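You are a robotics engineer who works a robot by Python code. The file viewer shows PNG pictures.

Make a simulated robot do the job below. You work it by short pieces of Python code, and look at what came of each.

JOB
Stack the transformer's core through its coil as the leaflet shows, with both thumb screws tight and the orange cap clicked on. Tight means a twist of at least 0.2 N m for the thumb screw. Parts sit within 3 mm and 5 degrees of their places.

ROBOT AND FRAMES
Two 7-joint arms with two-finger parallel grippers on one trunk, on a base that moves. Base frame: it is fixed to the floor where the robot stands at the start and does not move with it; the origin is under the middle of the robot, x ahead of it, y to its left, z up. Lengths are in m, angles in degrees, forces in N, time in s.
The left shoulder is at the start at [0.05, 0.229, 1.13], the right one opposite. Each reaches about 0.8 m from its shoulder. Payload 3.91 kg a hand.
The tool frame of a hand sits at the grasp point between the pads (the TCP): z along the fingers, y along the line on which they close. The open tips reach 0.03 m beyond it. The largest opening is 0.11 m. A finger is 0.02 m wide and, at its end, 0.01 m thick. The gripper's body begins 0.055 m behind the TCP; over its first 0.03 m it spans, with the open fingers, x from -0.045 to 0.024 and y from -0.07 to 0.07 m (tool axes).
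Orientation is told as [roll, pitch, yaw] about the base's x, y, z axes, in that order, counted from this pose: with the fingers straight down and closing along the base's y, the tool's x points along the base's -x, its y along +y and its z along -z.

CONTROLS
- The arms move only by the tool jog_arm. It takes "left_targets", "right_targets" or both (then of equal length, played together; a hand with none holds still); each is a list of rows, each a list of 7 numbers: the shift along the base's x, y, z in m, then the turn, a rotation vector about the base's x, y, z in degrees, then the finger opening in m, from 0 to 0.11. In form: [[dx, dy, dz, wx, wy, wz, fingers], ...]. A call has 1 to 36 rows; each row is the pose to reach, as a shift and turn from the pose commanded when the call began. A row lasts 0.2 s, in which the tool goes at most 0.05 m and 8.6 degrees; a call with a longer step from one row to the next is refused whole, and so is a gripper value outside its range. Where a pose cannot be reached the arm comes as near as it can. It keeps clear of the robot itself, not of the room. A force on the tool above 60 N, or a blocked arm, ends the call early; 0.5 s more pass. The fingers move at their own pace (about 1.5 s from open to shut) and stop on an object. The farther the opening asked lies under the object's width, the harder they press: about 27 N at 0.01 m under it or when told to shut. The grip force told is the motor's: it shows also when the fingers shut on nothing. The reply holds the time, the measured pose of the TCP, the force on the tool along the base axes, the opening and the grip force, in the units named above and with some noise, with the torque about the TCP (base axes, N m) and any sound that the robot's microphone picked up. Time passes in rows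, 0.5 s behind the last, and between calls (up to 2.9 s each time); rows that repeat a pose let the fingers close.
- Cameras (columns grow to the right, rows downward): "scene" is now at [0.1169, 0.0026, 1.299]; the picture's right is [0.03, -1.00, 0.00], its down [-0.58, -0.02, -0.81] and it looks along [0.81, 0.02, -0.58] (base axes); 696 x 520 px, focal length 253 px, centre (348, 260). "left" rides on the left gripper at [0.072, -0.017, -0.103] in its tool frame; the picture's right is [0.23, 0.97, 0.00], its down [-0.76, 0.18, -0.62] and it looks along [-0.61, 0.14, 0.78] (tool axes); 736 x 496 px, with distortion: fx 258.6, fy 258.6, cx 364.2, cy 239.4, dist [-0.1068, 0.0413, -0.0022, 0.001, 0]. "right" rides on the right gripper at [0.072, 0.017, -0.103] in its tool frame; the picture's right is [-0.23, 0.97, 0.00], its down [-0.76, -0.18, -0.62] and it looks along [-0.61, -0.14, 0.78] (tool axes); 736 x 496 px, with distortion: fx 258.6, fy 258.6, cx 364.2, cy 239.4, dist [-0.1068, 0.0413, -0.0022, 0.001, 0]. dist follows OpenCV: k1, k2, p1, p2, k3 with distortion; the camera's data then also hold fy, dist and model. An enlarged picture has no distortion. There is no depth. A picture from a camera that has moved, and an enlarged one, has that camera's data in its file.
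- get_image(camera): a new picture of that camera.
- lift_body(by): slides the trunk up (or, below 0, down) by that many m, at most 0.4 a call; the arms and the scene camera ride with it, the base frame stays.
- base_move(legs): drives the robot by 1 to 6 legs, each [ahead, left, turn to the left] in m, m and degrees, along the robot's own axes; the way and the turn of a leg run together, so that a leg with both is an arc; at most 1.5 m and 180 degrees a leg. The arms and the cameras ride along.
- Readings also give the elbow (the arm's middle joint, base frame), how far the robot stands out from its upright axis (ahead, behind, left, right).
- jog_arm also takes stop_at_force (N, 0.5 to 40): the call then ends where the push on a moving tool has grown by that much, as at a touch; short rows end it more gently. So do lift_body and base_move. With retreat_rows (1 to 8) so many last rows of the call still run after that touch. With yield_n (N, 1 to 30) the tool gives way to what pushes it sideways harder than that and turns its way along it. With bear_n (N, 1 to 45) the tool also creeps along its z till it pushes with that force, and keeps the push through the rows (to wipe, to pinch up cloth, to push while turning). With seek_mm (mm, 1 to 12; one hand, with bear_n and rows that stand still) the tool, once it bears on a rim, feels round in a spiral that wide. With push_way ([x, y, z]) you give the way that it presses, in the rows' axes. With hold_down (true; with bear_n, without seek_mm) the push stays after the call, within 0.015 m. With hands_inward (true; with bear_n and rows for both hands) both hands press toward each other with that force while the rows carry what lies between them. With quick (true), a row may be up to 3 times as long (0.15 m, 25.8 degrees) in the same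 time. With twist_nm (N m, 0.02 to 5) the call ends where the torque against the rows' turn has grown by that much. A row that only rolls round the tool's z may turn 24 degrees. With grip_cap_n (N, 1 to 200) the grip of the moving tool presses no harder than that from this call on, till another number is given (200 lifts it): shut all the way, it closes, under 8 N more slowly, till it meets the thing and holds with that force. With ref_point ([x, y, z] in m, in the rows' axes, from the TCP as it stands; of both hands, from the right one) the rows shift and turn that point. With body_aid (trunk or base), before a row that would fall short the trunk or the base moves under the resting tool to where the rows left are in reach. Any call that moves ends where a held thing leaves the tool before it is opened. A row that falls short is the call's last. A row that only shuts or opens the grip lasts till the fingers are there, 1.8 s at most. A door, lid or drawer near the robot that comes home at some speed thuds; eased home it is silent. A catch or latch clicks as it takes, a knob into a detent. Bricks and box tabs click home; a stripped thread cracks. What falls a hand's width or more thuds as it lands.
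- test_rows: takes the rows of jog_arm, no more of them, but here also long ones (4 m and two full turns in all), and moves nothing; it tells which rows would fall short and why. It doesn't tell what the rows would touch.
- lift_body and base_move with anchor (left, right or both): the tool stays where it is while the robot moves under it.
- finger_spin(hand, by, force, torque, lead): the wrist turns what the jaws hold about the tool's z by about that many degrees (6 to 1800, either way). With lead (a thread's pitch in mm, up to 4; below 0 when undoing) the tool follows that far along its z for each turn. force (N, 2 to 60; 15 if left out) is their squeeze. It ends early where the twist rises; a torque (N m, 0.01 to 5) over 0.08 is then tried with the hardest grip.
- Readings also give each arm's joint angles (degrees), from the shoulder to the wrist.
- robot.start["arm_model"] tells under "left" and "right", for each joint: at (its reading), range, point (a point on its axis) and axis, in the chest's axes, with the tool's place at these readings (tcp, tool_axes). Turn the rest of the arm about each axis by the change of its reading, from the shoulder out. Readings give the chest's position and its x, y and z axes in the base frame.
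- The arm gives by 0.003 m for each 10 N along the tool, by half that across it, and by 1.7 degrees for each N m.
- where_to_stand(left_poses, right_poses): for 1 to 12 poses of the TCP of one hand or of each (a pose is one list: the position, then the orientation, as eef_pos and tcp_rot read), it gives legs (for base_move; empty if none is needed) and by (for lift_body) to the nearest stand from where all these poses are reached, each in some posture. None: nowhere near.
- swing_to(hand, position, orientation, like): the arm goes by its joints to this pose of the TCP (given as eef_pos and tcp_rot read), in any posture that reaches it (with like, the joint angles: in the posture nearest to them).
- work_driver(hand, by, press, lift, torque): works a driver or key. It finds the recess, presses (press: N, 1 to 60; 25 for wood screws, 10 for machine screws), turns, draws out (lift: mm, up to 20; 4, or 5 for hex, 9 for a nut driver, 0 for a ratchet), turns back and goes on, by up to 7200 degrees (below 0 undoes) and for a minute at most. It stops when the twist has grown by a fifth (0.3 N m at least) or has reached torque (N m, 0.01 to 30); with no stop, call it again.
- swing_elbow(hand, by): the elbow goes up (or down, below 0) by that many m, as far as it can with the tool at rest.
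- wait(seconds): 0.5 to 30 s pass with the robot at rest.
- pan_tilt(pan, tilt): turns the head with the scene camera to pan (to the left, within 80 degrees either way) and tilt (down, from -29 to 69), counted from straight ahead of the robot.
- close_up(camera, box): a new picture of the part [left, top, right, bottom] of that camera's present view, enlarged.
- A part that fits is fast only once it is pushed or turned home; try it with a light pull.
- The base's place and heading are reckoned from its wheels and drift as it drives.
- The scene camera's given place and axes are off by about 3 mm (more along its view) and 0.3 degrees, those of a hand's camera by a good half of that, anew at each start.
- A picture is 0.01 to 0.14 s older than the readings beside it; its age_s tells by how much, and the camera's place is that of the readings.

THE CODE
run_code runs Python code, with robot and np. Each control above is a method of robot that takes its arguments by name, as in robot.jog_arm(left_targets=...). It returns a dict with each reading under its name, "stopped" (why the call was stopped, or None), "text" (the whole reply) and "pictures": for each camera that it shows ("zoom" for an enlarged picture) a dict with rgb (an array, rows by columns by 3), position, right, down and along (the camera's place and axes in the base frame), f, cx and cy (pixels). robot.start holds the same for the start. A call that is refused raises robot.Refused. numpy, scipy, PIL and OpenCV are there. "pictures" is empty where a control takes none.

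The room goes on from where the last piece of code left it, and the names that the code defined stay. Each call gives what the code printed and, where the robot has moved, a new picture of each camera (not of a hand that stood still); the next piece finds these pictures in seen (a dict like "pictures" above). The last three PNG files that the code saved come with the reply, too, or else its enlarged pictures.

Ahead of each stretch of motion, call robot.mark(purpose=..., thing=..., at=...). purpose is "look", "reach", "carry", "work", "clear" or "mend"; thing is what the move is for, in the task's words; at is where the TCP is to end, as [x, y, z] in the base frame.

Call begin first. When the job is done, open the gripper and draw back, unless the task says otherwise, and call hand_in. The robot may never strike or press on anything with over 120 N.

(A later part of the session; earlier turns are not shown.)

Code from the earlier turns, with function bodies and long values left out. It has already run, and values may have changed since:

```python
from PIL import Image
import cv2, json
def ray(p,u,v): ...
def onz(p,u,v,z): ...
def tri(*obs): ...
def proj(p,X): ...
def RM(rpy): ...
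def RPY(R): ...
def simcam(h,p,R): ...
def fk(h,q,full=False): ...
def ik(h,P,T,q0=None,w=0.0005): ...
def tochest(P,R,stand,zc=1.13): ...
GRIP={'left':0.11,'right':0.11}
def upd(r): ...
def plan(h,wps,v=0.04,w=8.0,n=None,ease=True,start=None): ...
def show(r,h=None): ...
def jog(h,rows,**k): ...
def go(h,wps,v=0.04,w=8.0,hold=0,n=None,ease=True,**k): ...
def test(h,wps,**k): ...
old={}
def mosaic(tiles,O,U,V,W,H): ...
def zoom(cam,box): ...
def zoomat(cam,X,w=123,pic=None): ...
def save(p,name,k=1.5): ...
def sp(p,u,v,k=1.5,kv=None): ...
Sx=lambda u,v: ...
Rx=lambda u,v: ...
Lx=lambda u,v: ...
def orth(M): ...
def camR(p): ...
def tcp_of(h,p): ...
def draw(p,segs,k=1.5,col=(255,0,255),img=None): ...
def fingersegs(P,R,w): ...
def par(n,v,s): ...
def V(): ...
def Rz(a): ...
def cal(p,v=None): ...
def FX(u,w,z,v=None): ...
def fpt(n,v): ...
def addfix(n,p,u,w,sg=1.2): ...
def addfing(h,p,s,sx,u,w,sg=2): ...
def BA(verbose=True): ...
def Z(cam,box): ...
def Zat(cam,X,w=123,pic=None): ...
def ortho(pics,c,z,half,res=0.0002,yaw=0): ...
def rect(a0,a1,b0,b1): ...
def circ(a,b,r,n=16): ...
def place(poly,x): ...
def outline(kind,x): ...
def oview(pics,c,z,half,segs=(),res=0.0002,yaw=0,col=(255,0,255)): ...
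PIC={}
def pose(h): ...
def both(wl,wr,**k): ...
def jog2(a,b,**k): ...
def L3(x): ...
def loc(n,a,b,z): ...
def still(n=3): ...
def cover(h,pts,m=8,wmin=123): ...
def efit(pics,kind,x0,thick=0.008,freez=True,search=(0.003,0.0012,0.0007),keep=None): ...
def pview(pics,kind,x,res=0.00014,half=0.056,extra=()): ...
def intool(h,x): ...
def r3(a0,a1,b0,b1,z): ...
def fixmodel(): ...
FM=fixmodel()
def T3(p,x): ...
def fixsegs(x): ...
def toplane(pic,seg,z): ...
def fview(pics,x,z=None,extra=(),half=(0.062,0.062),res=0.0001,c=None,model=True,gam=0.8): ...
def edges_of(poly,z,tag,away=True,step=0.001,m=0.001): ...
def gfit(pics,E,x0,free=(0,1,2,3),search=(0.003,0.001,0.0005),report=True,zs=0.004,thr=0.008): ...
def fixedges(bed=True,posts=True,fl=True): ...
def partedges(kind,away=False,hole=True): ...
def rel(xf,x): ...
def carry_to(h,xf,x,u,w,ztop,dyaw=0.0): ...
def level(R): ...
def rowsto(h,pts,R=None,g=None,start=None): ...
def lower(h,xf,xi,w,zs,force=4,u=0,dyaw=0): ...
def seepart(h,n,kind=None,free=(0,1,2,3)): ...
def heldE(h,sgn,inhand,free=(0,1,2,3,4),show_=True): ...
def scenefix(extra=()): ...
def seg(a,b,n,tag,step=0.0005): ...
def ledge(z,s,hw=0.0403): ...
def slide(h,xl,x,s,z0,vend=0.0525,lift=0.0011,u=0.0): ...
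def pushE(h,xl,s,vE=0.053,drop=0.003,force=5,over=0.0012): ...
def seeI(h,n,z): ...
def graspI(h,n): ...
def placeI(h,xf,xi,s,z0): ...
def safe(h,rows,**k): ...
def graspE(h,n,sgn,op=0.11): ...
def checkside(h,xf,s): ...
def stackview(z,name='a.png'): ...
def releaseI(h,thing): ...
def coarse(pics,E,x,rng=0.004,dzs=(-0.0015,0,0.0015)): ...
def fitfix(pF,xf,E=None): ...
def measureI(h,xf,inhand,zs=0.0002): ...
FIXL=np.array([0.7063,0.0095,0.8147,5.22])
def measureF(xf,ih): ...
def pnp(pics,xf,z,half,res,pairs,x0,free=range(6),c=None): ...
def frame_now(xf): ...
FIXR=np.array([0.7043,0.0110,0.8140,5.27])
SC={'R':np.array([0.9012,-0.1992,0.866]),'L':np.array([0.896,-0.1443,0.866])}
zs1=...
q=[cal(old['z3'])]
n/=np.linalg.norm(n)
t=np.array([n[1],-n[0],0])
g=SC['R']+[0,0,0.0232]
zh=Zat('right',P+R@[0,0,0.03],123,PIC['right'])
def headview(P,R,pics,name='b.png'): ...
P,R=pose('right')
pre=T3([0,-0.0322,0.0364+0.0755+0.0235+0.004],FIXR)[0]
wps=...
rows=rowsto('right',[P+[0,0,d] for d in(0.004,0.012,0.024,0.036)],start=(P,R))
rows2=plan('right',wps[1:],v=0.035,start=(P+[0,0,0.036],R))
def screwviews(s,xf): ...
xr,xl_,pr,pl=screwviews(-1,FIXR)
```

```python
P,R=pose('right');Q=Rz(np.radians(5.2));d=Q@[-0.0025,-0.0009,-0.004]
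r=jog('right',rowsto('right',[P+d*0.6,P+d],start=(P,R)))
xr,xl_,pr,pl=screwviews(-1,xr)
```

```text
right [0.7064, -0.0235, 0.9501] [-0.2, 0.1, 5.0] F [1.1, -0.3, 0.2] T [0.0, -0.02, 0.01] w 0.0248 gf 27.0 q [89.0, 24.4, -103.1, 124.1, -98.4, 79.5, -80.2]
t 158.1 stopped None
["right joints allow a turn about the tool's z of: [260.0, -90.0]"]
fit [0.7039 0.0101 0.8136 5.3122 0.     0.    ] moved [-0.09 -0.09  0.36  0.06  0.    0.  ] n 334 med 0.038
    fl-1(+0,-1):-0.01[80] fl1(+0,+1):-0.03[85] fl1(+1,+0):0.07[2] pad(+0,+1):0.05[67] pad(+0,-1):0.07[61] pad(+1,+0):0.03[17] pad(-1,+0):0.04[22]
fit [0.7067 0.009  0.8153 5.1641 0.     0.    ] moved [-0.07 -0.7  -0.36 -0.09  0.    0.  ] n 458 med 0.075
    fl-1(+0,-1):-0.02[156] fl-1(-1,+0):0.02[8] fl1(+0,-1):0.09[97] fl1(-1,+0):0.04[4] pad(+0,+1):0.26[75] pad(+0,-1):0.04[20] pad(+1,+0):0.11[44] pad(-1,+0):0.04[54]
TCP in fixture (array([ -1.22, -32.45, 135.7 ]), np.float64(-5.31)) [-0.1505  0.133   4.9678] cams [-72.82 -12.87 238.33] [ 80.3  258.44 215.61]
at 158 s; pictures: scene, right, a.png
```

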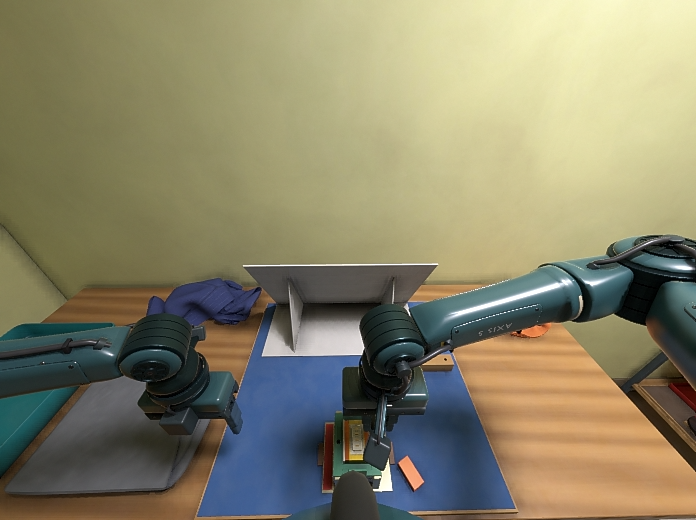

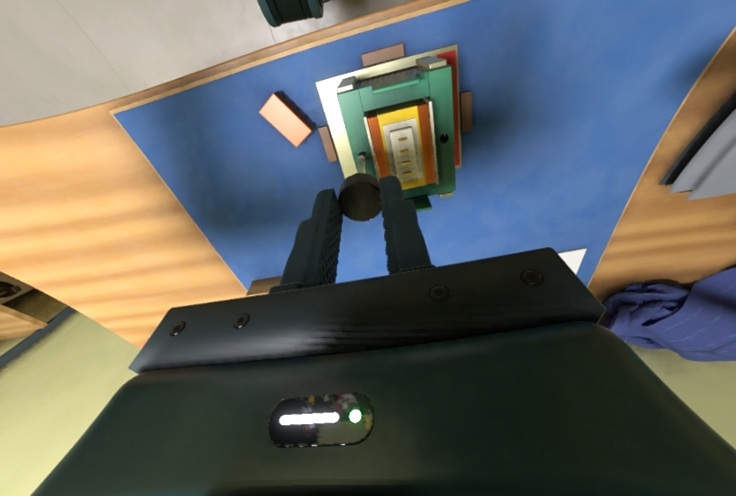

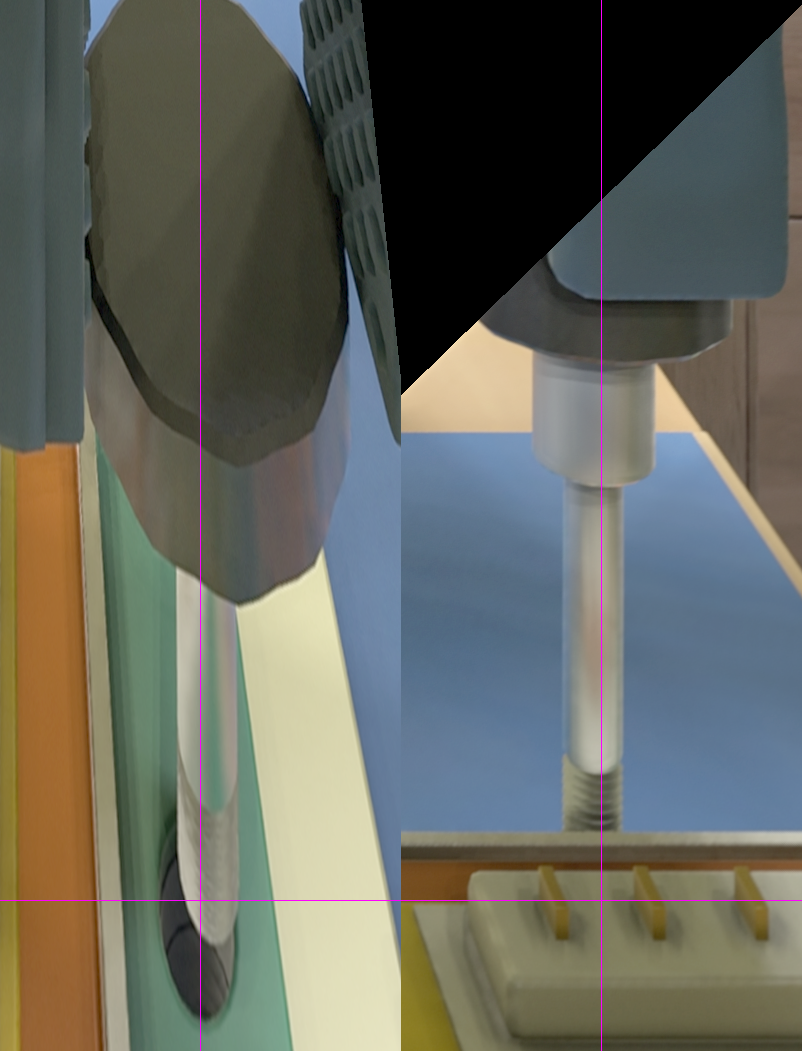

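```python
P,R=pose('right');d=Q@[-0.0010,0.0008,0]
dz=np.r_[0.0,0.0008,0.0016,0.0024,0.0032,0.004,np.arange(0.006,0.0425,0.002)]
r=jog('right',rowsto('right',[P+d-[0,0,z] for z in dz],start=(P,R)),stop_at_force=3.5)
xr,xl_,pr,pl=screwviews(-1,xr)
```

```text
right [0.7061, -0.023, 0.9098] [-0.2, -0.4, 5.0] F [0.7, -0.3, -0.1] T [-0.02, 0.01, -0.01] w 0.0248 gf 26.8 q [84.7, 23.4, -107.1, 122.1, -105.0, 76.8, -79.6]
t 163.7 stopped stopped in row 25 (right hand): the force on the tool changed by as much as was asked; the commanded pose now lies on the row's line, as far along as the tool got
["right joints allow a turn about the tool's z of: [270.0, -90.0]", "stopped in row 25 (right hand): the force on the tool changed by as much as was asked; the commanded pose now lies on the row's line, as far along as the tool got"]
fit [0.7049 0.011  0.8144 5.3249 0.     0.    ] moved [-0.17 -0.15  0.83  0.07  0.    0.  ] n 302 med 0.039
    fl-1(+0,-1):-0.03[69] fl1(+0,+1):-0.02[90] fl1(+1,+0):0.18[2] pad(+0,+1):0.05[72] pad(+0,-1):0.09[36] pad(+1,+0):-0.28[11] pad(-1,+0):0.01[22]
fit [0.7066 0.0088 0.8152 5.1432 0.     0.    ] moved [-0.21 -0.94 -0.49 -0.11  0.    0.  ] n 446 med 0.084
    fl-1(+0,-1):-0.02[146] fl-1(-1,+0):0.02[8] fl1(+0,-1):0.09[97] fl1(-1,+0):0.04[4] pad(+0,+1):0.27[74] pad(+0,-1):0.08[19] pad(+1,+0):0.12[44] pad(-1,+0):0.05[54]
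TCP in fixture (array([ -2.35, -32.  ,  96.2 ]), np.float64(-5.32)) [-0.1896 -0.444   4.9173] cams [-74.95 -12.26 198.09] [ 80.26 258.61 215.65]
at 164 s; pictures: scene, right, a.png
```

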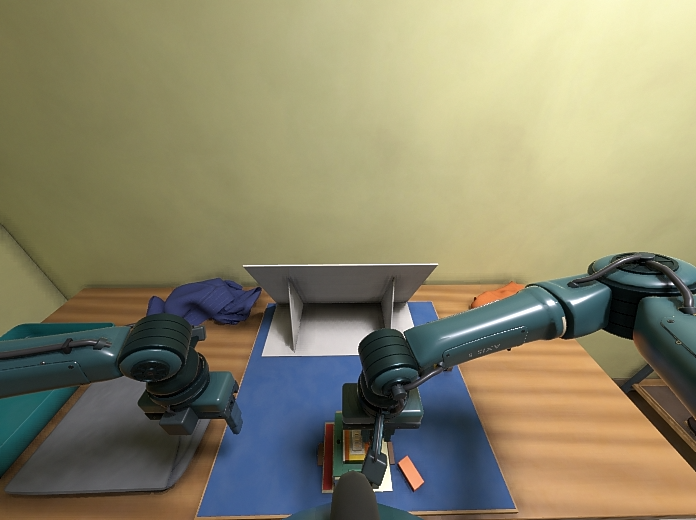

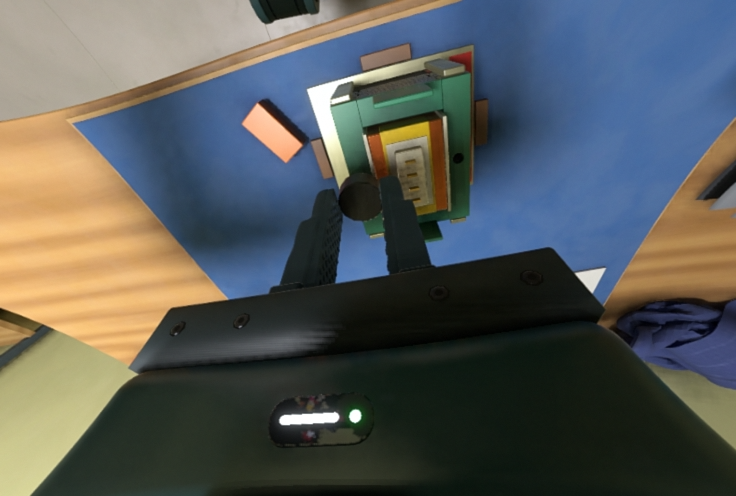

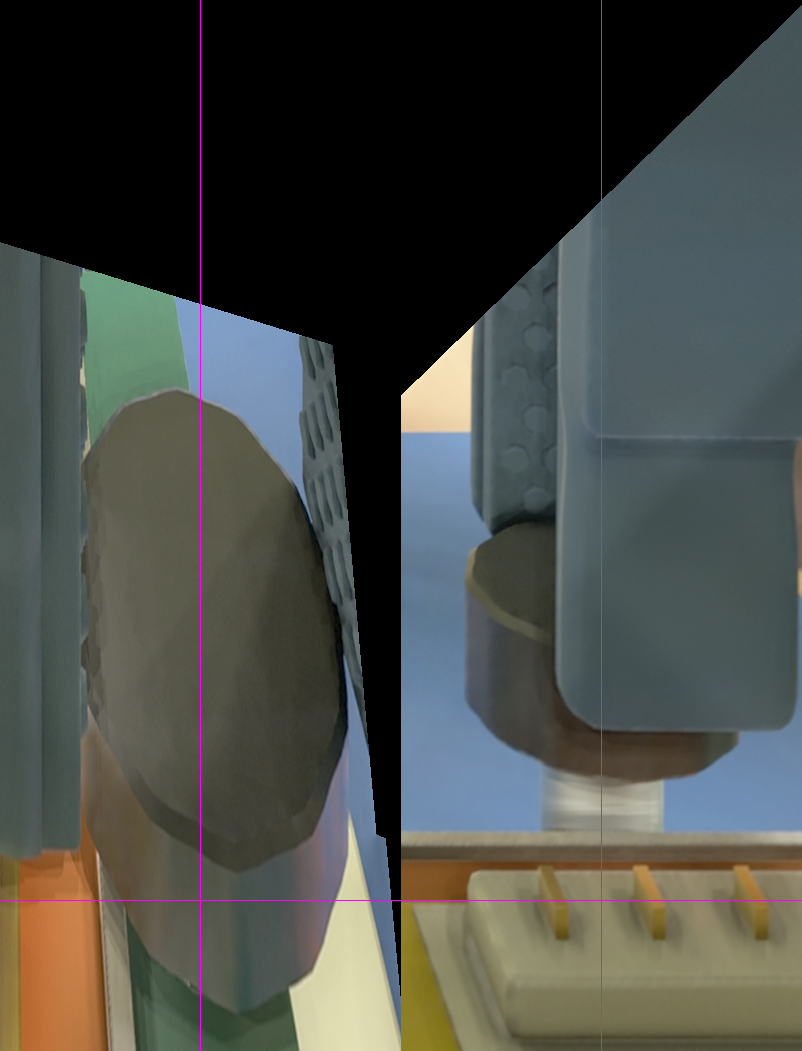

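```python
P,R=pose('right');robot.mark(purpose='clear',thing='first thumb screw',at=L3(P+[0,0,0.03]))
jog('right',rowsto('right',[P,P+[0,0,0.008],P+[0,0,0.022]],g=0.04,start=(P,R)))
SC['L']=np.array([0.8986,-0.1436,0.8614])
robot.mark(purpose='reach',thing='second thumb screw',at=L3(SC['L']+[0,0,0.023]))
safe('right',plan('right',[([0.76,-0.06,0.94],None,None),([0.875,-0.135,0.935],[0,0,0],None),(SC['L']+[0,0,0.05],None,None)],v=0.035))
P,R=pose('right');zs1=cover('right',[SC['L']+np.array([[0,0.016,0.0],[0,-0.016,0],[0.016,0,0],[-0.02,0,-0.04]])])
Image.fromarray((255*(oview(zs1,SC['L'],SC['L'][2],0.028,[[SC['L']+[a,b,0] for a,b in circ(0,0,0.0133,32)]],0.00007)/255.)**0.6).astype(np.uint8)).save('b.png');print(P,cal(zs1[0])['position'])
```

```text
right [0.7045, -0.0217, 0.9328] [-0.1, -0.4, 5.0] F [-0.1, 0.7, -1.3] T [0.0, 0.03, -0.02] w 0.0398 gf 0.1 q [87.0, 23.9, -104.8, 123.7, -101.8, 78.5, -79.5]
t 164.9 stopped None
["right joints allow a turn about the tool's z of: [260.0, -90.0]"]
right [0.9018, -0.1446, 0.911] [0.2, 0.3, 0.3] F [-0.4, 0.3, 0.1] T [-0.01, -0.01, -0.01] w 0.0398 gf 0.1 q [85.5, 37.9, -103.1, 90.9, -93.6, 74.2, -122.4]
t 167.0 stopped None
["right joints allow a turn about the tool's z of: [290.0, -50.0]"]
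[ 0.9003 -0.1432  0.9102] [ 0.8286 -0.1249  1.013 ]
at 167 s; pictures: scene, right, b.png
```

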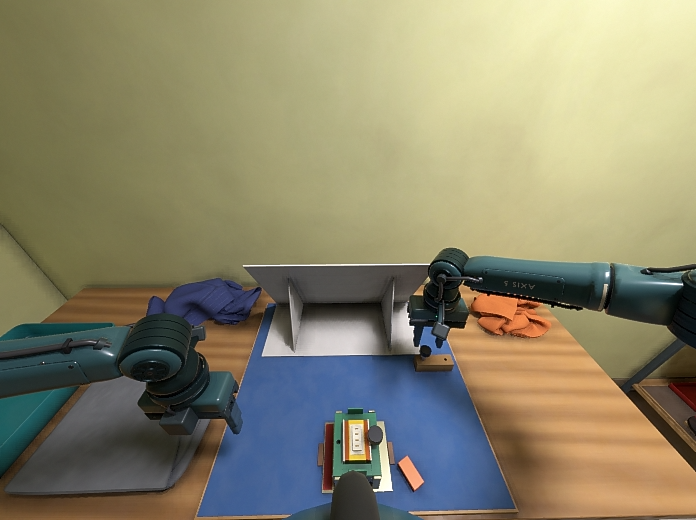

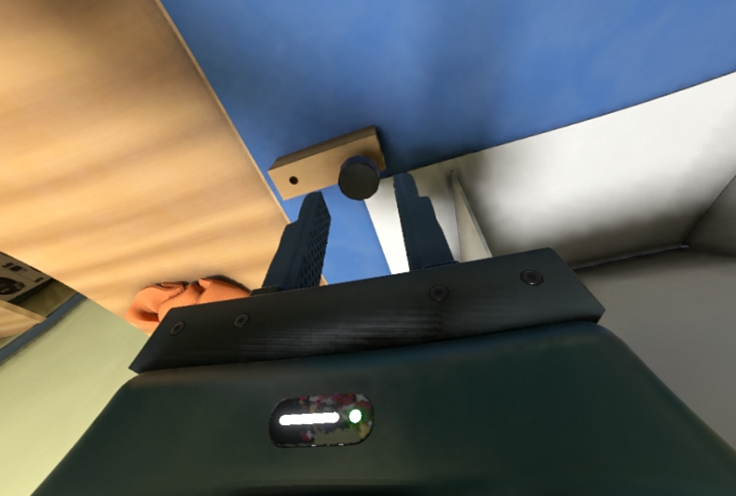

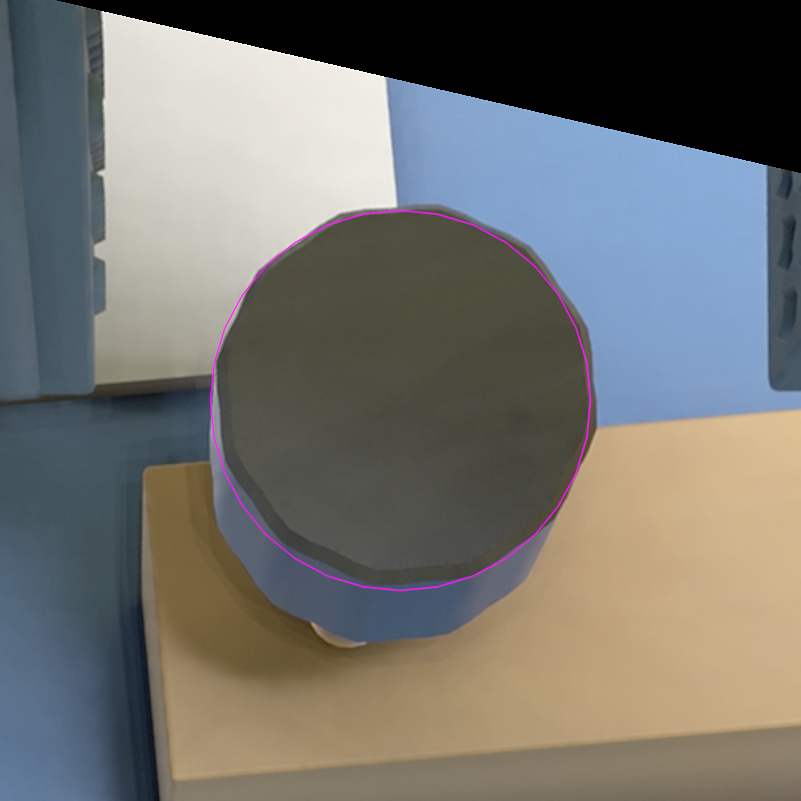

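```python
g=np.array([0.8990,-0.1439,0.8850])
rows=plan('right',[(g+[0,0,0.012],[0,0,4],None),(g,None,None)],v=0.011);rows+=[rows[-1][:6]+[0.0]]
r=safe('right',rows)
P,R=pose('right');zh=Zat('right',P+R@[0,0,0.03],123,PIC['right']);headview(P,R,[zh])
pre=T3([0,0.0325,0.0364+0.0705+0.0235+0.006],FIXR)[0]
robot.mark(purpose='carry',thing='second thumb screw',at=L3(T3([0,0.0322,0.092],FIXR)[0]))
wps=[(P+[0,0,0.047],None,None),([0.86,-0.10,0.965],None,None),([0.78,0.03,0.985],[0,0,5.27],None),(pre+[0.003,0.002,0.03],None,None),(pre,None,None)]
rows=rowsto('right',[P+[0,0,d] for d in(0.004,0.012,0.024,0.038)],start=(P,R))
rows2=plan('right',wps,v=0.035,start=(P+[0,0,0.038],R))
for q_ in rows2:q_[2]+=0.038
r=safe('right',rows+rows2)
xr,xl_,pr,pl=screwviews(1,FIXR)
```

```text
right [0.899, -0.1444, 0.8874] [-0.2, 0.1, 3.9] F [-0.5, 1.7, -0.2] T [0.0, -0.01, 0.0] w 0.0256 gf 27.2 q [84.9, 37.0, -106.2, 90.2, -94.5, 71.0, -125.2]
t 168.7 stopped None
["right joints allow a turn about the tool's z of: [300.0, -40.0]"]
right [0.7018, 0.0416, 0.9505] [0.2, -0.2, 5.2] F [0.3, -0.3, -0.6] T [0.0, 0.04, -0.01] w 0.0256 gf 26.4 q [89.8, 11.4, -103.0, 115.0, -96.0, 78.1, -76.9]
t 172.1 stopped None
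["right joints allow a turn about the tool's z of: [250.0, -90.0]"]
fit [0.704  0.0101 0.8129 5.256  0.     0.    ] moved [-0.02  0.01 -0.08  0.01  0.    0.  ] n 362 med 0.048
    fl-1(+0,-1):-0.03[80] fl-1(+1,+0):0.18[2] fl1(+0,-1):0.04[76] pad(+0,+1):0.07[80] pad(+0,-1):0.05[87] pad(+1,+0):0.14[15] pad(-1,+0):0.03[22]
fit [0.7068 0.0093 0.8156 5.0954 0.     0.    ] moved [ 0.12 -0.24 -0.07 -0.15  0.    0.  ] n 501 med 0.082
    fl-1(+0,-1):-0.01[131] fl-1(-1,+0):0.02[8] fl1(+0,-1):0.12[115] fl1(-1,+0):0.00[4] pad(+0,+1):0.20[98] pad(+0,-1):0.08[23] pad(+1,+0):0.08[44] pad(-1,+0):0.04[78]
TCP in fixture (array([  0.2 ,  33.88, 137.3 ]), np.float64(-5.26)) [ 0.2811 -0.1591  5.1704] cams [-72.01  52.36 239.71] [ 79.9  258.15 215.42]
at 172 s; pictures: scene, right, b.png, a.png
```

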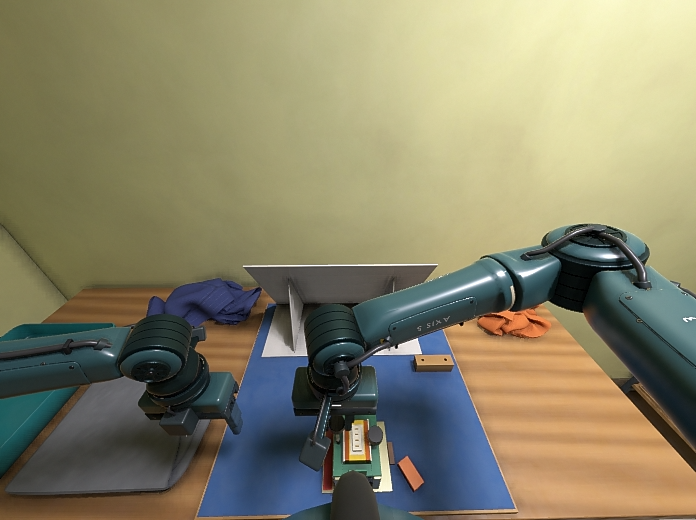

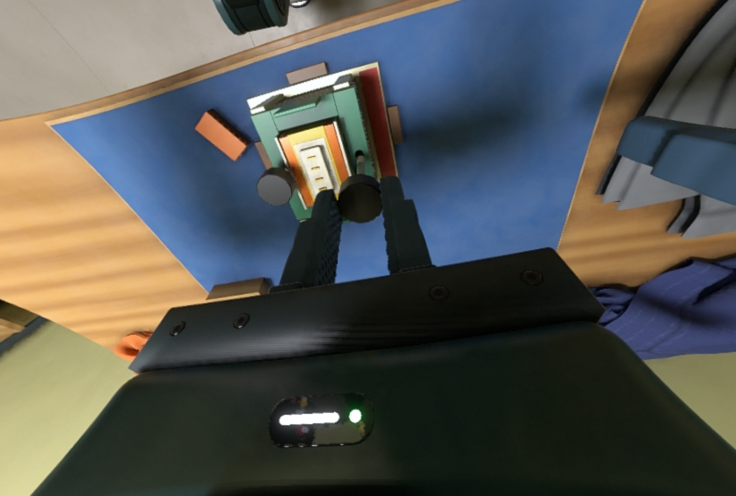

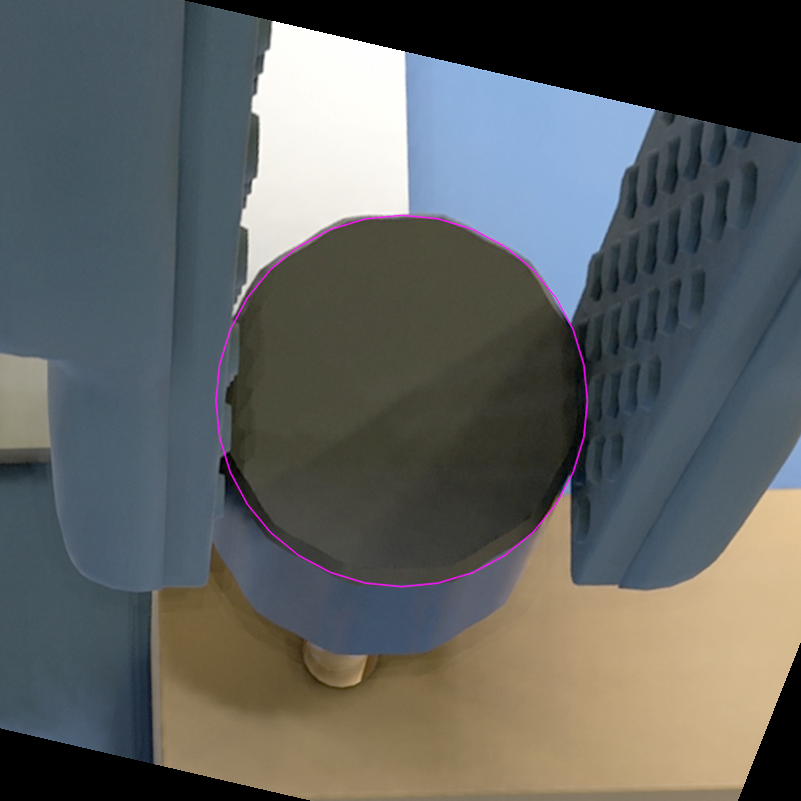

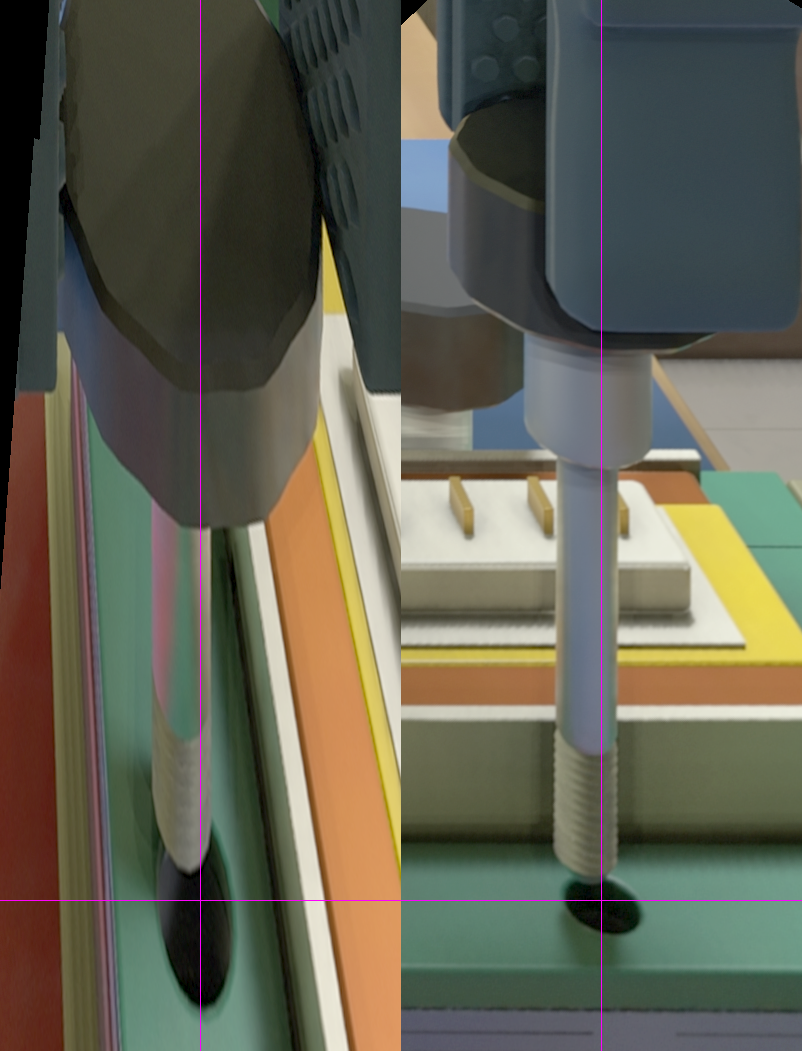

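```python
P,R=pose('right');d=Q@[-0.0020,-0.0008,-0.002]
r=jog('right',rowsto('right',[P+d*0.6,P+d],start=(P,R)))
xr,xl_,pr,pl=screwviews(1,xr)
```

```text
right [0.6993, 0.0407, 0.9488] [0.2, -0.2, 5.3] F [0.9, -0.1, -0.4] T [0.0, 0.01, -0.05] w 0.0256 gf 26.7 q [89.6, 11.3, -103.3, 115.2, -96.4, 77.9, -76.5]
t 172.9 stopped None
["right joints allow a turn about the tool's z of: [250.0, -90.0]"]
fit [0.7043 0.0106 0.8136 5.3333 0.     0.    ] moved [ 0.31 -0.16 -0.35  0.08  0.    0.  ] n 356 med 0.058
    fl-1(+0,-1):-0.05[83] fl-1(+1,+0):0.15[2] fl1(+0,-1):0.06[73] pad(+0,+1):0.06[80] pad(+0,-1):0.03[88] pad(+1,+0):0.10[8] pad(-1,+0):0.03[22]
fit [0.7067 0.0093 0.8155 5.0537 0.     0.    ] moved [ 0.04 -0.32 -0.17 -0.2   0.    0.  ] n 480 med 0.088
    fl-1(+0,-1):-0.02[120] fl-1(-1,+0):0.00[8] fl1(+0,-1):0.11[115] fl1(-1,+0):0.03[4] pad(+0,+1):0.18[90] pad(+0,-1):0.03[23] pad(+1,+0):0.09[44] pad(-1,+0):0.03[76]
TCP in fixture (array([ -1.38,  33.66, 134.85]), np.float64(-5.33)) [ 0.247  -0.1542  5.2329] cams [-73.58  52.22 237.25] [ 79.81 258.38 215.42]
at 173 s; pictures: scene, a.png
```

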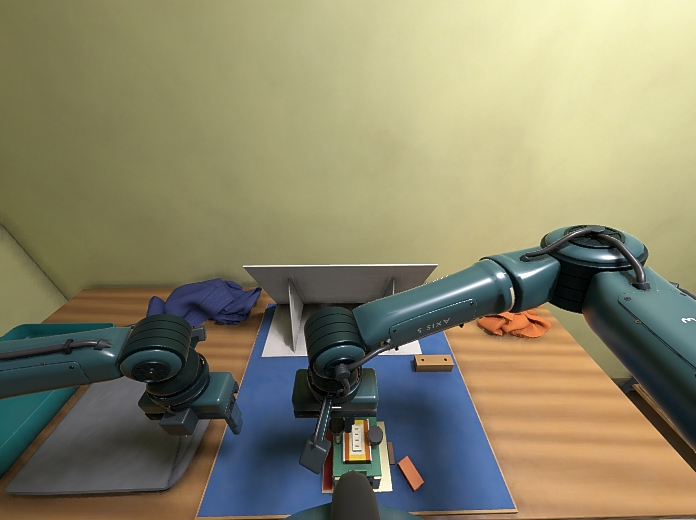

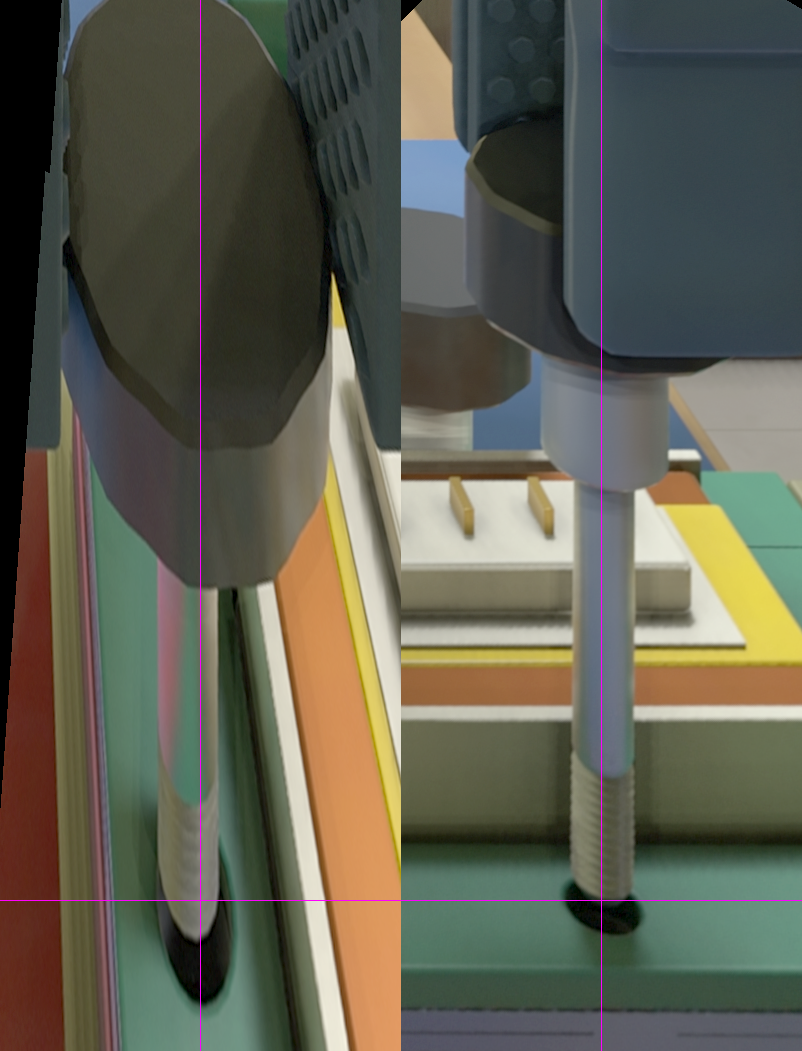

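```python
P,R=pose('right');d=Q@[-0.0001,-0.0007,0]
dz=np.r_[0.0,0.0008,0.0016,0.0024,0.0032,0.004,np.arange(0.006,0.0425,0.002)]
r=jog('right',rowsto('right',[P+d-[0,0,z] for z in dz],start=(P,R)),stop_at_force=3.5)
xr,xl_,pr,pl=screwviews(1,xr)
```

```text
right [0.7, 0.0402, 0.9078] [0.3, -0.2, 5.3] F [-0.1, -0.4, 0.3] T [-0.01, 0.03, 0.02] w 0.0256 gf 26.7 q [85.5, 10.7, -107.5, 113.0, -101.8, 74.8, -76.5]
t 178.7 stopped stopped in row 25 (right hand): the force on the tool changed by as much as was asked; the commanded pose now lies on the row's line, as far along as the tool got
["right joints allow a turn about the tool's z of: [270.0, -90.0]", "stopped in row 25 (right hand): the force on the tool changed by as much as was asked; the commanded pose now lies on the row's line, as far along as the tool got"]
fit [0.7036 0.0112 0.8142 5.2437 0.     0.    ] moved [-0.22  0.54  1.61 -0.01  0.    0.  ] n 622 med 0.036
    fl-1(+0,-1):-0.03[168] fl1(+0,-1):0.04[105] fl1(+1,+0):0.15[4] pad(+0,+1):0.06[131] pad(+0,-1):0.03[146] pad(+1,+0):-0.04[9] pad(-1,+0):0.01[59]
fit [0.7067 0.0079 0.8147 5.0838 0.     0.    ] moved [-0.19  1.46  0.96 -0.17  0.    0.  ] n 274 med 0.027
    fl-1(+0,-1):0.02[77] fl1(+0,-1):0.02[58] fl1(-1,+0):0.07[4] pad(+0,+1):0.19[36] pad(+0,-1):0.02[55] pad(+1,+0):0.01[44]
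TCP in fixture (array([-1.45, 32.38, 93.67]), np.float64(-5.24)) [ 0.2219 -0.0918  5.1872] cams [-73.54  50.94 196.14] [ 80.  259.6 216.2]
at 179 s; pictures: scene, right, a.png
```

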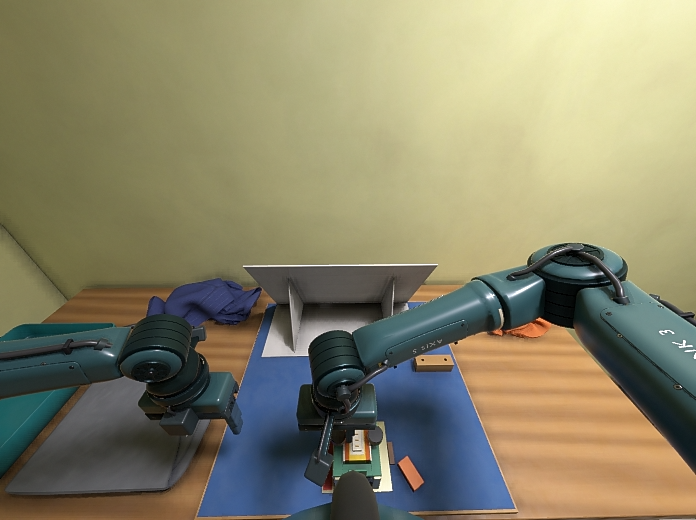

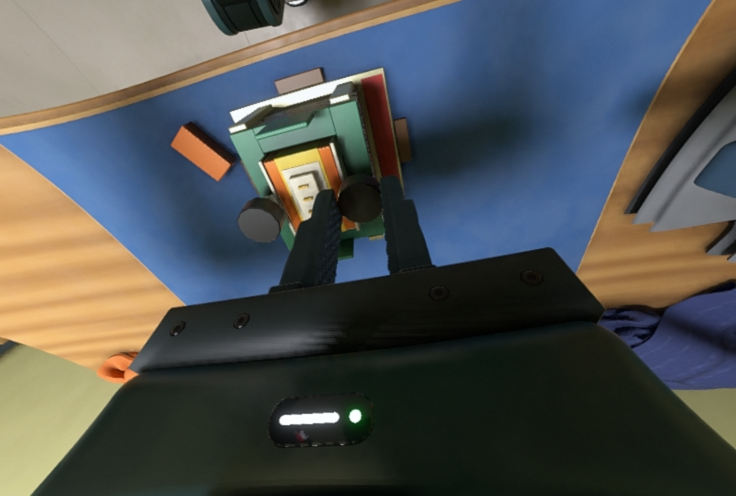

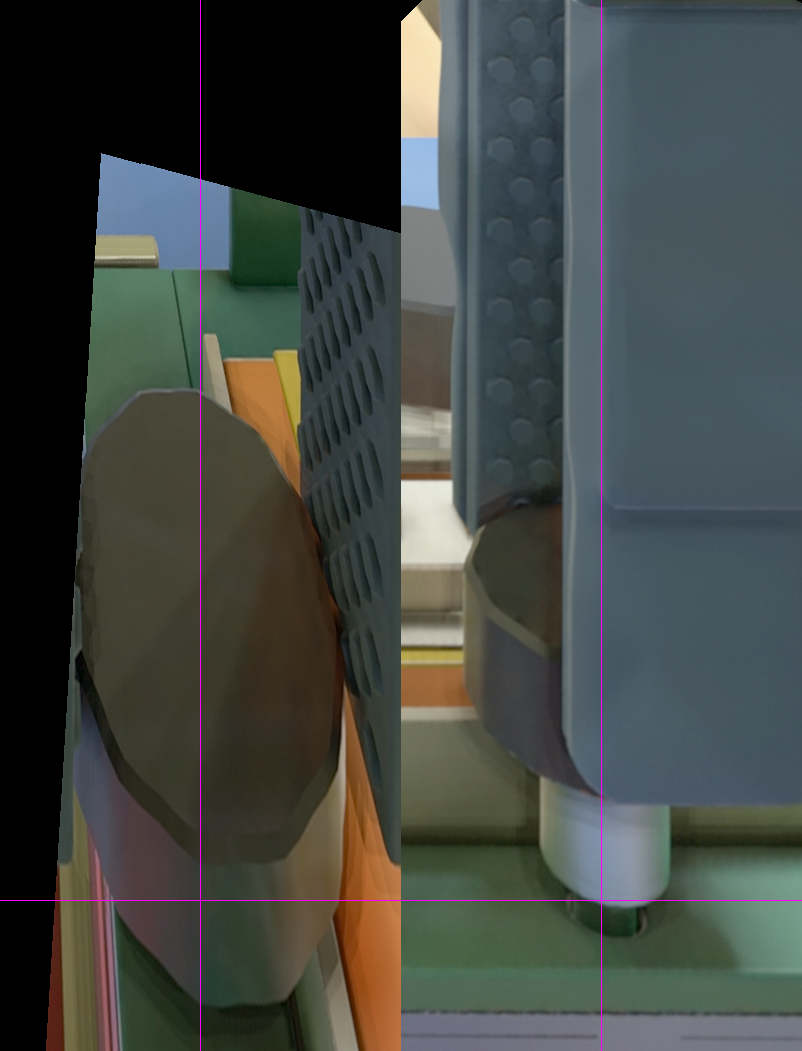

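```python
P,R=pose('right');d=Q@[0.0013,-0.0002,-0.0026]
robot.mark(purpose='work',thing='left thumb screw',at=L3(P+d-[0,0,0.004]))
rows=rowsto('right',[P],g=0.034,start=(P,R))+rowsto('right',[P+d],level(R),g=0.034,start=(P,R));jog('right',rows)
P,R=pose('right');xr=fitfix(cover('right',[T3(FM['pad'],xr),T3(FM['fl1'],xr),T3(FM['fl-1'],xr)]),xr,[e for e in fixedges(False) if e[2] in('pad','fl1','fl-1')]);e=rel(xr,np.r_[P,0])[0];print('TCP',e)
if abs(e[0])<1.2 and abs(e[1]-32.2)<1.2 and e[2]>89.8:
    r=upd(robot.finger_spin(hand='right',by=1080,force=15,torque=0.35,lead=1.0));show(r,'right');GRIP['right']=r['right_gripper_width']
    xr,xl_,pr,pl=screwviews(1,xr)
```

```text
right [0.7015, 0.0405, 0.9059] [-0.2, -0.3, 5.3] F [-0.5, 0.3, 0.0] T [-0.01, -0.03, -0.01] w 0.0346 gf 0.0 q [85.3, 10.3, -107.7, 112.4, -101.7, 75.1, -76.7]
t 179.9 stopped None
["right joints allow a turn about the tool's z of: [270.0, -90.0]"]
fit [0.705  0.0104 0.8142 5.2144 0.     0.    ] moved [ 0.01 -0.18 -0.02 -0.04  0.    0.  ] n 316 med 0.056
    fl-1(+0,-1):-0.03[75] fl1(+0,-1):0.07[51] fl1(+1,+0):0.18[2] pad(+0,+1):0.06[80] pad(+0,-1):0.06[67] pad(+1,+0):-0.01[8] pad(-1,+0):0.00[33]
TCP [-0.37 32.43 91.16]
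right [0.7021, 0.0411, 0.9031] [0.3, -0.4, -175.4] F [-0.9, 0.7, 0.8] T [0.02, -0.01, -0.01] w 0.0408 gf 0.1 q [63.6, 13.3, -88.2, 111.7, -115.1, 95.5, 96.4]
t 240.1 stopped None
['fingers rolled: 1080.0', 'strokes: 7']
fit [0.7048 0.0097 0.8148 5.3848 0.     0.    ] moved [-0.25 -0.05 -0.35  0.13  0.    0.  ] n 594 med 0.044
    fl-1(+0,-1):-0.03[139] fl-1(-1,+0):0.19[4] fl1(+0,+1):0.01[119] fl1(-1,+0):0.06[4] pad(+0,+1):0.00[136] pad(+0,-1):0.04[136] pad(+1,+0):0.01[44] post-1-1(-1,+0):-0.10[12]
fit [0.7068 0.0081 0.8148 5.0329 0.     0.    ] moved [-0.01  0.11  0.1  -0.22  0.    0.  ] n 252 med 0.034
    fl-1(+0,-1):-0.00[61] fl1(+0,-1):0.03[54] fl1(-1,+0):0.18[4] pad(+0,+1):0.22[37] pad(+0,-1):0.08[52] pad(+1,+0):0.01[44]
TCP in fixture (array([ 0.01, 32.21, 87.52]), np.float64(-5.38)) [   0.3263   -0.4137 -175.4883] cams [ 72.41  12.81 189.61] [ 79.72 259.52 216.15]
at 240 s; pictures: scene, right, a.png
```

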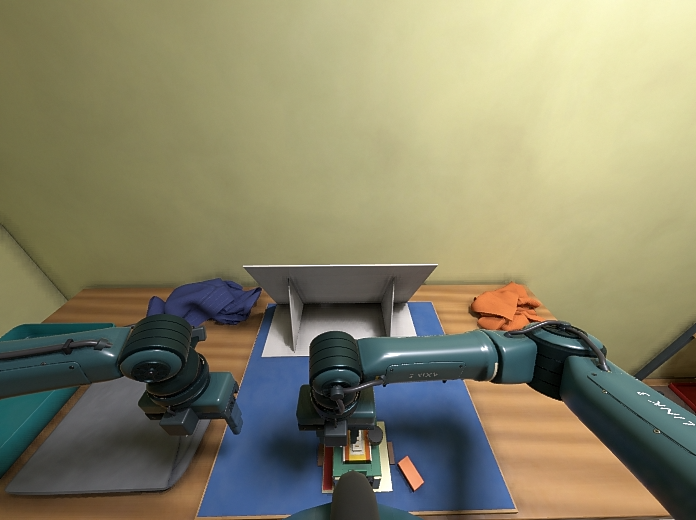

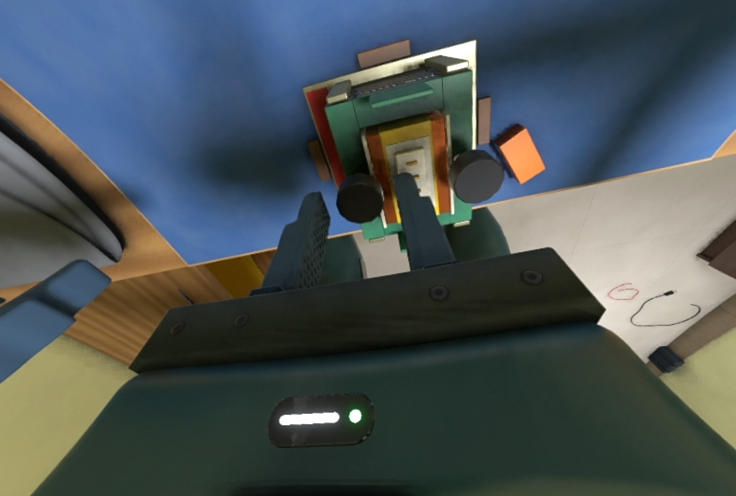

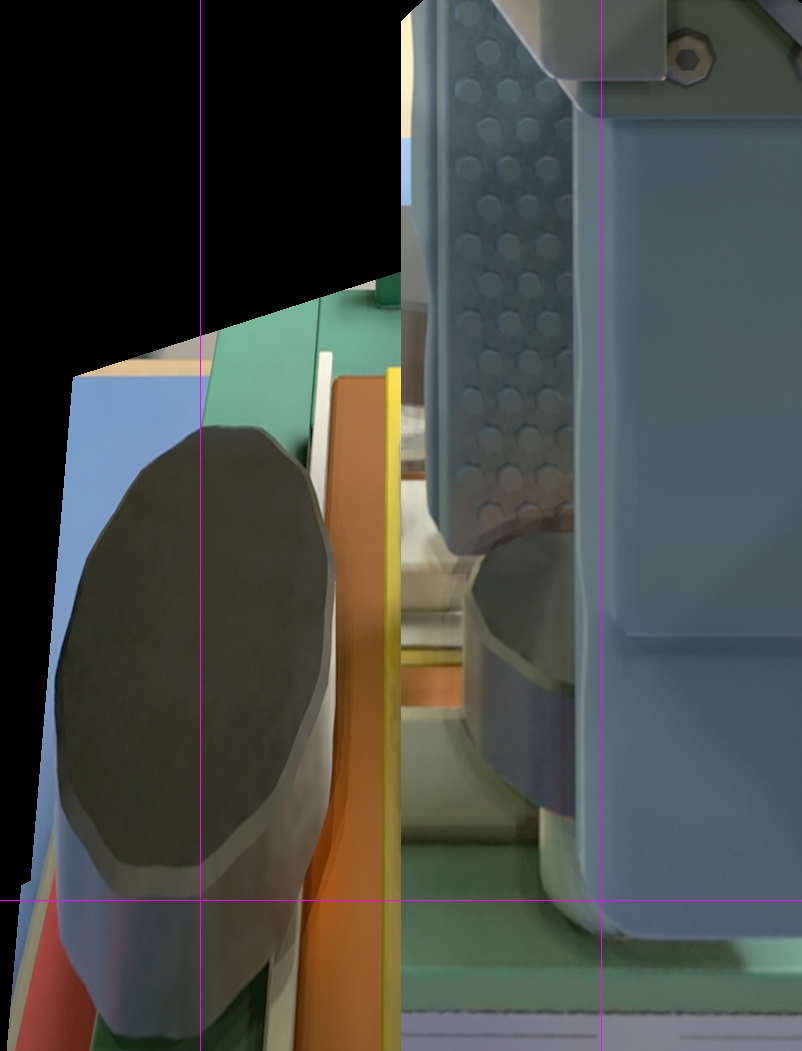

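```python
P,R=pose('right');jog('right',rowsto('right',[P+[0,0,0.0012]],g=0.034,start=(P,R)))
r=upd(robot.finger_spin(hand='right',by=720,force=15,torque=0.35,lead=1.0));show(r,'right');GRIP['right']=r['right_gripper_width'];print(r['text'])
xr,xl_,pr,pl=screwviews(1,xr)
```

```text
right [0.7029, 0.0414, 0.9038] [0.3, -0.4, -175.4] F [0.3, 1.1, 0.0] T [0.0, 0.01, 0.0] w 0.0344 gf 0.0 q [63.7, 13.3, -88.1, 111.8, -115.0, 95.6, 96.5]
t 240.8 stopped None
["right joints allow a turn about the tool's z of: [90.0, -270.0]"]
right [0.7023, 0.0416, 0.9041] [-0.1, -0.1, -103.7] F [-0.5, 0.1, -0.7] T [-0.01, 0.03, 0.03] w 0.0396 gf 0.0 q [71.3, 13.0, -95.2, 111.9, -110.3, 88.3, 27.9]
t 283.9 stopped it turns too hard, or the strokes slip, at about 0.27 N m
['fingers rolled: 443.0', 'strokes: 5', 'stopped: it turns too hard, or the strokes slip, at about 0.27 N m']
time: 283.9
left_eef_pos: [0.6897, 0.2492, 0.9302]
left_tcp_rot: [0.3, -0.4, -175.0]
left_contact_force: [-0.3, 0.2, -0.1]
left_mean force: [0.07, 0.23, -0.04]
left_torque: [0.03, 0.02, 0.01]
left_gripper_width: 0.0699
left_gripper_force: 0.1
left_joint angles: [76.5, 64.7, -96.3, 134.2, 73.2, -80.8, -108.0]
left_elbow: [0.5553, 0.5153, 1.1726]
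right_eef_pos: [0.7023, 0.0416, 0.9041]
right_tcp_rot: [-0.1, -0.1, -103.7]
right_contact_force: [-0.5, 0.1, -0.7]
right_mean force: [0.16, 0.1, 0.03]
right_torque: [-0.01, 0.03, 0.03]
right_gripper_width: 0.0396
right_gripper_force: 0.0
right_joint angles: [71.3, 13.0, -95.2, 111.9, -110.3, 88.3, 27.9]
right_elbow: [0.7597, -0.2532, 1.1085]
trunk travel left (down, up): [-0.429, 0.074]
robot x, y, heading: [0.3978, 0.0028, 3.9]
stands out: [0.409, 0.295, 0.56, 0.333]
chest position: [0.3975, 0.001, 1.209]
chest axes: [[0.9974, 0.0718, 0.0], [-0.0718, 0.9974, 0.0], [0.0, 0.0, 1.0]]
head pan, tilt: [0.0, 35.0]
fingers rolled: 443.0
strokes: 5
stopped: it turns too hard, or the strokes slip, at about 0.27 N m
fit [0.7051 0.0103 0.8144 5.4067 0.     0.    ] moved [0.26 0.42 0.63 0.16 0.   0.  ] n 452 med 0.055
    fl-1(+0,-1):0.00[70] fl-1(-1,+0):0.16[4] fl1(+0,-1):0.00[120] fl1(-1,+0):-0.07[8] pad(+0,+1):0.04[98] pad(+0,-1):0.06[65] pad(-1,+0):0.04[46] post-1-1(+0,-1):-0.17[3] post-1-1(-1,+0):-0.08[38]
fit [0.7065 0.0082 0.815  5.148  0.     0.    ] moved [-0.59 -1.23 -0.71 -0.1   0.    0.  ] n 350 med 0.024
    fl-1(+0,-1):0.01[157] fl-1(-1,+0):0.05[8] fl1(+0,-1):0.00[73] pad(+0,+1):0.24[21] pad(+0,-1):0.04[15] pad(-1,+0):0.01[76]
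TCP in fixture (array([ 0.85, 33.55, 89.21]), np.float64(-5.41)) [  -0.0317   -0.1143 -103.7967] cams [ 42.46  95.46 191.57] [ 80.48 259.15 215.97]
at 284 s; pictures: scene, right, a.png
```

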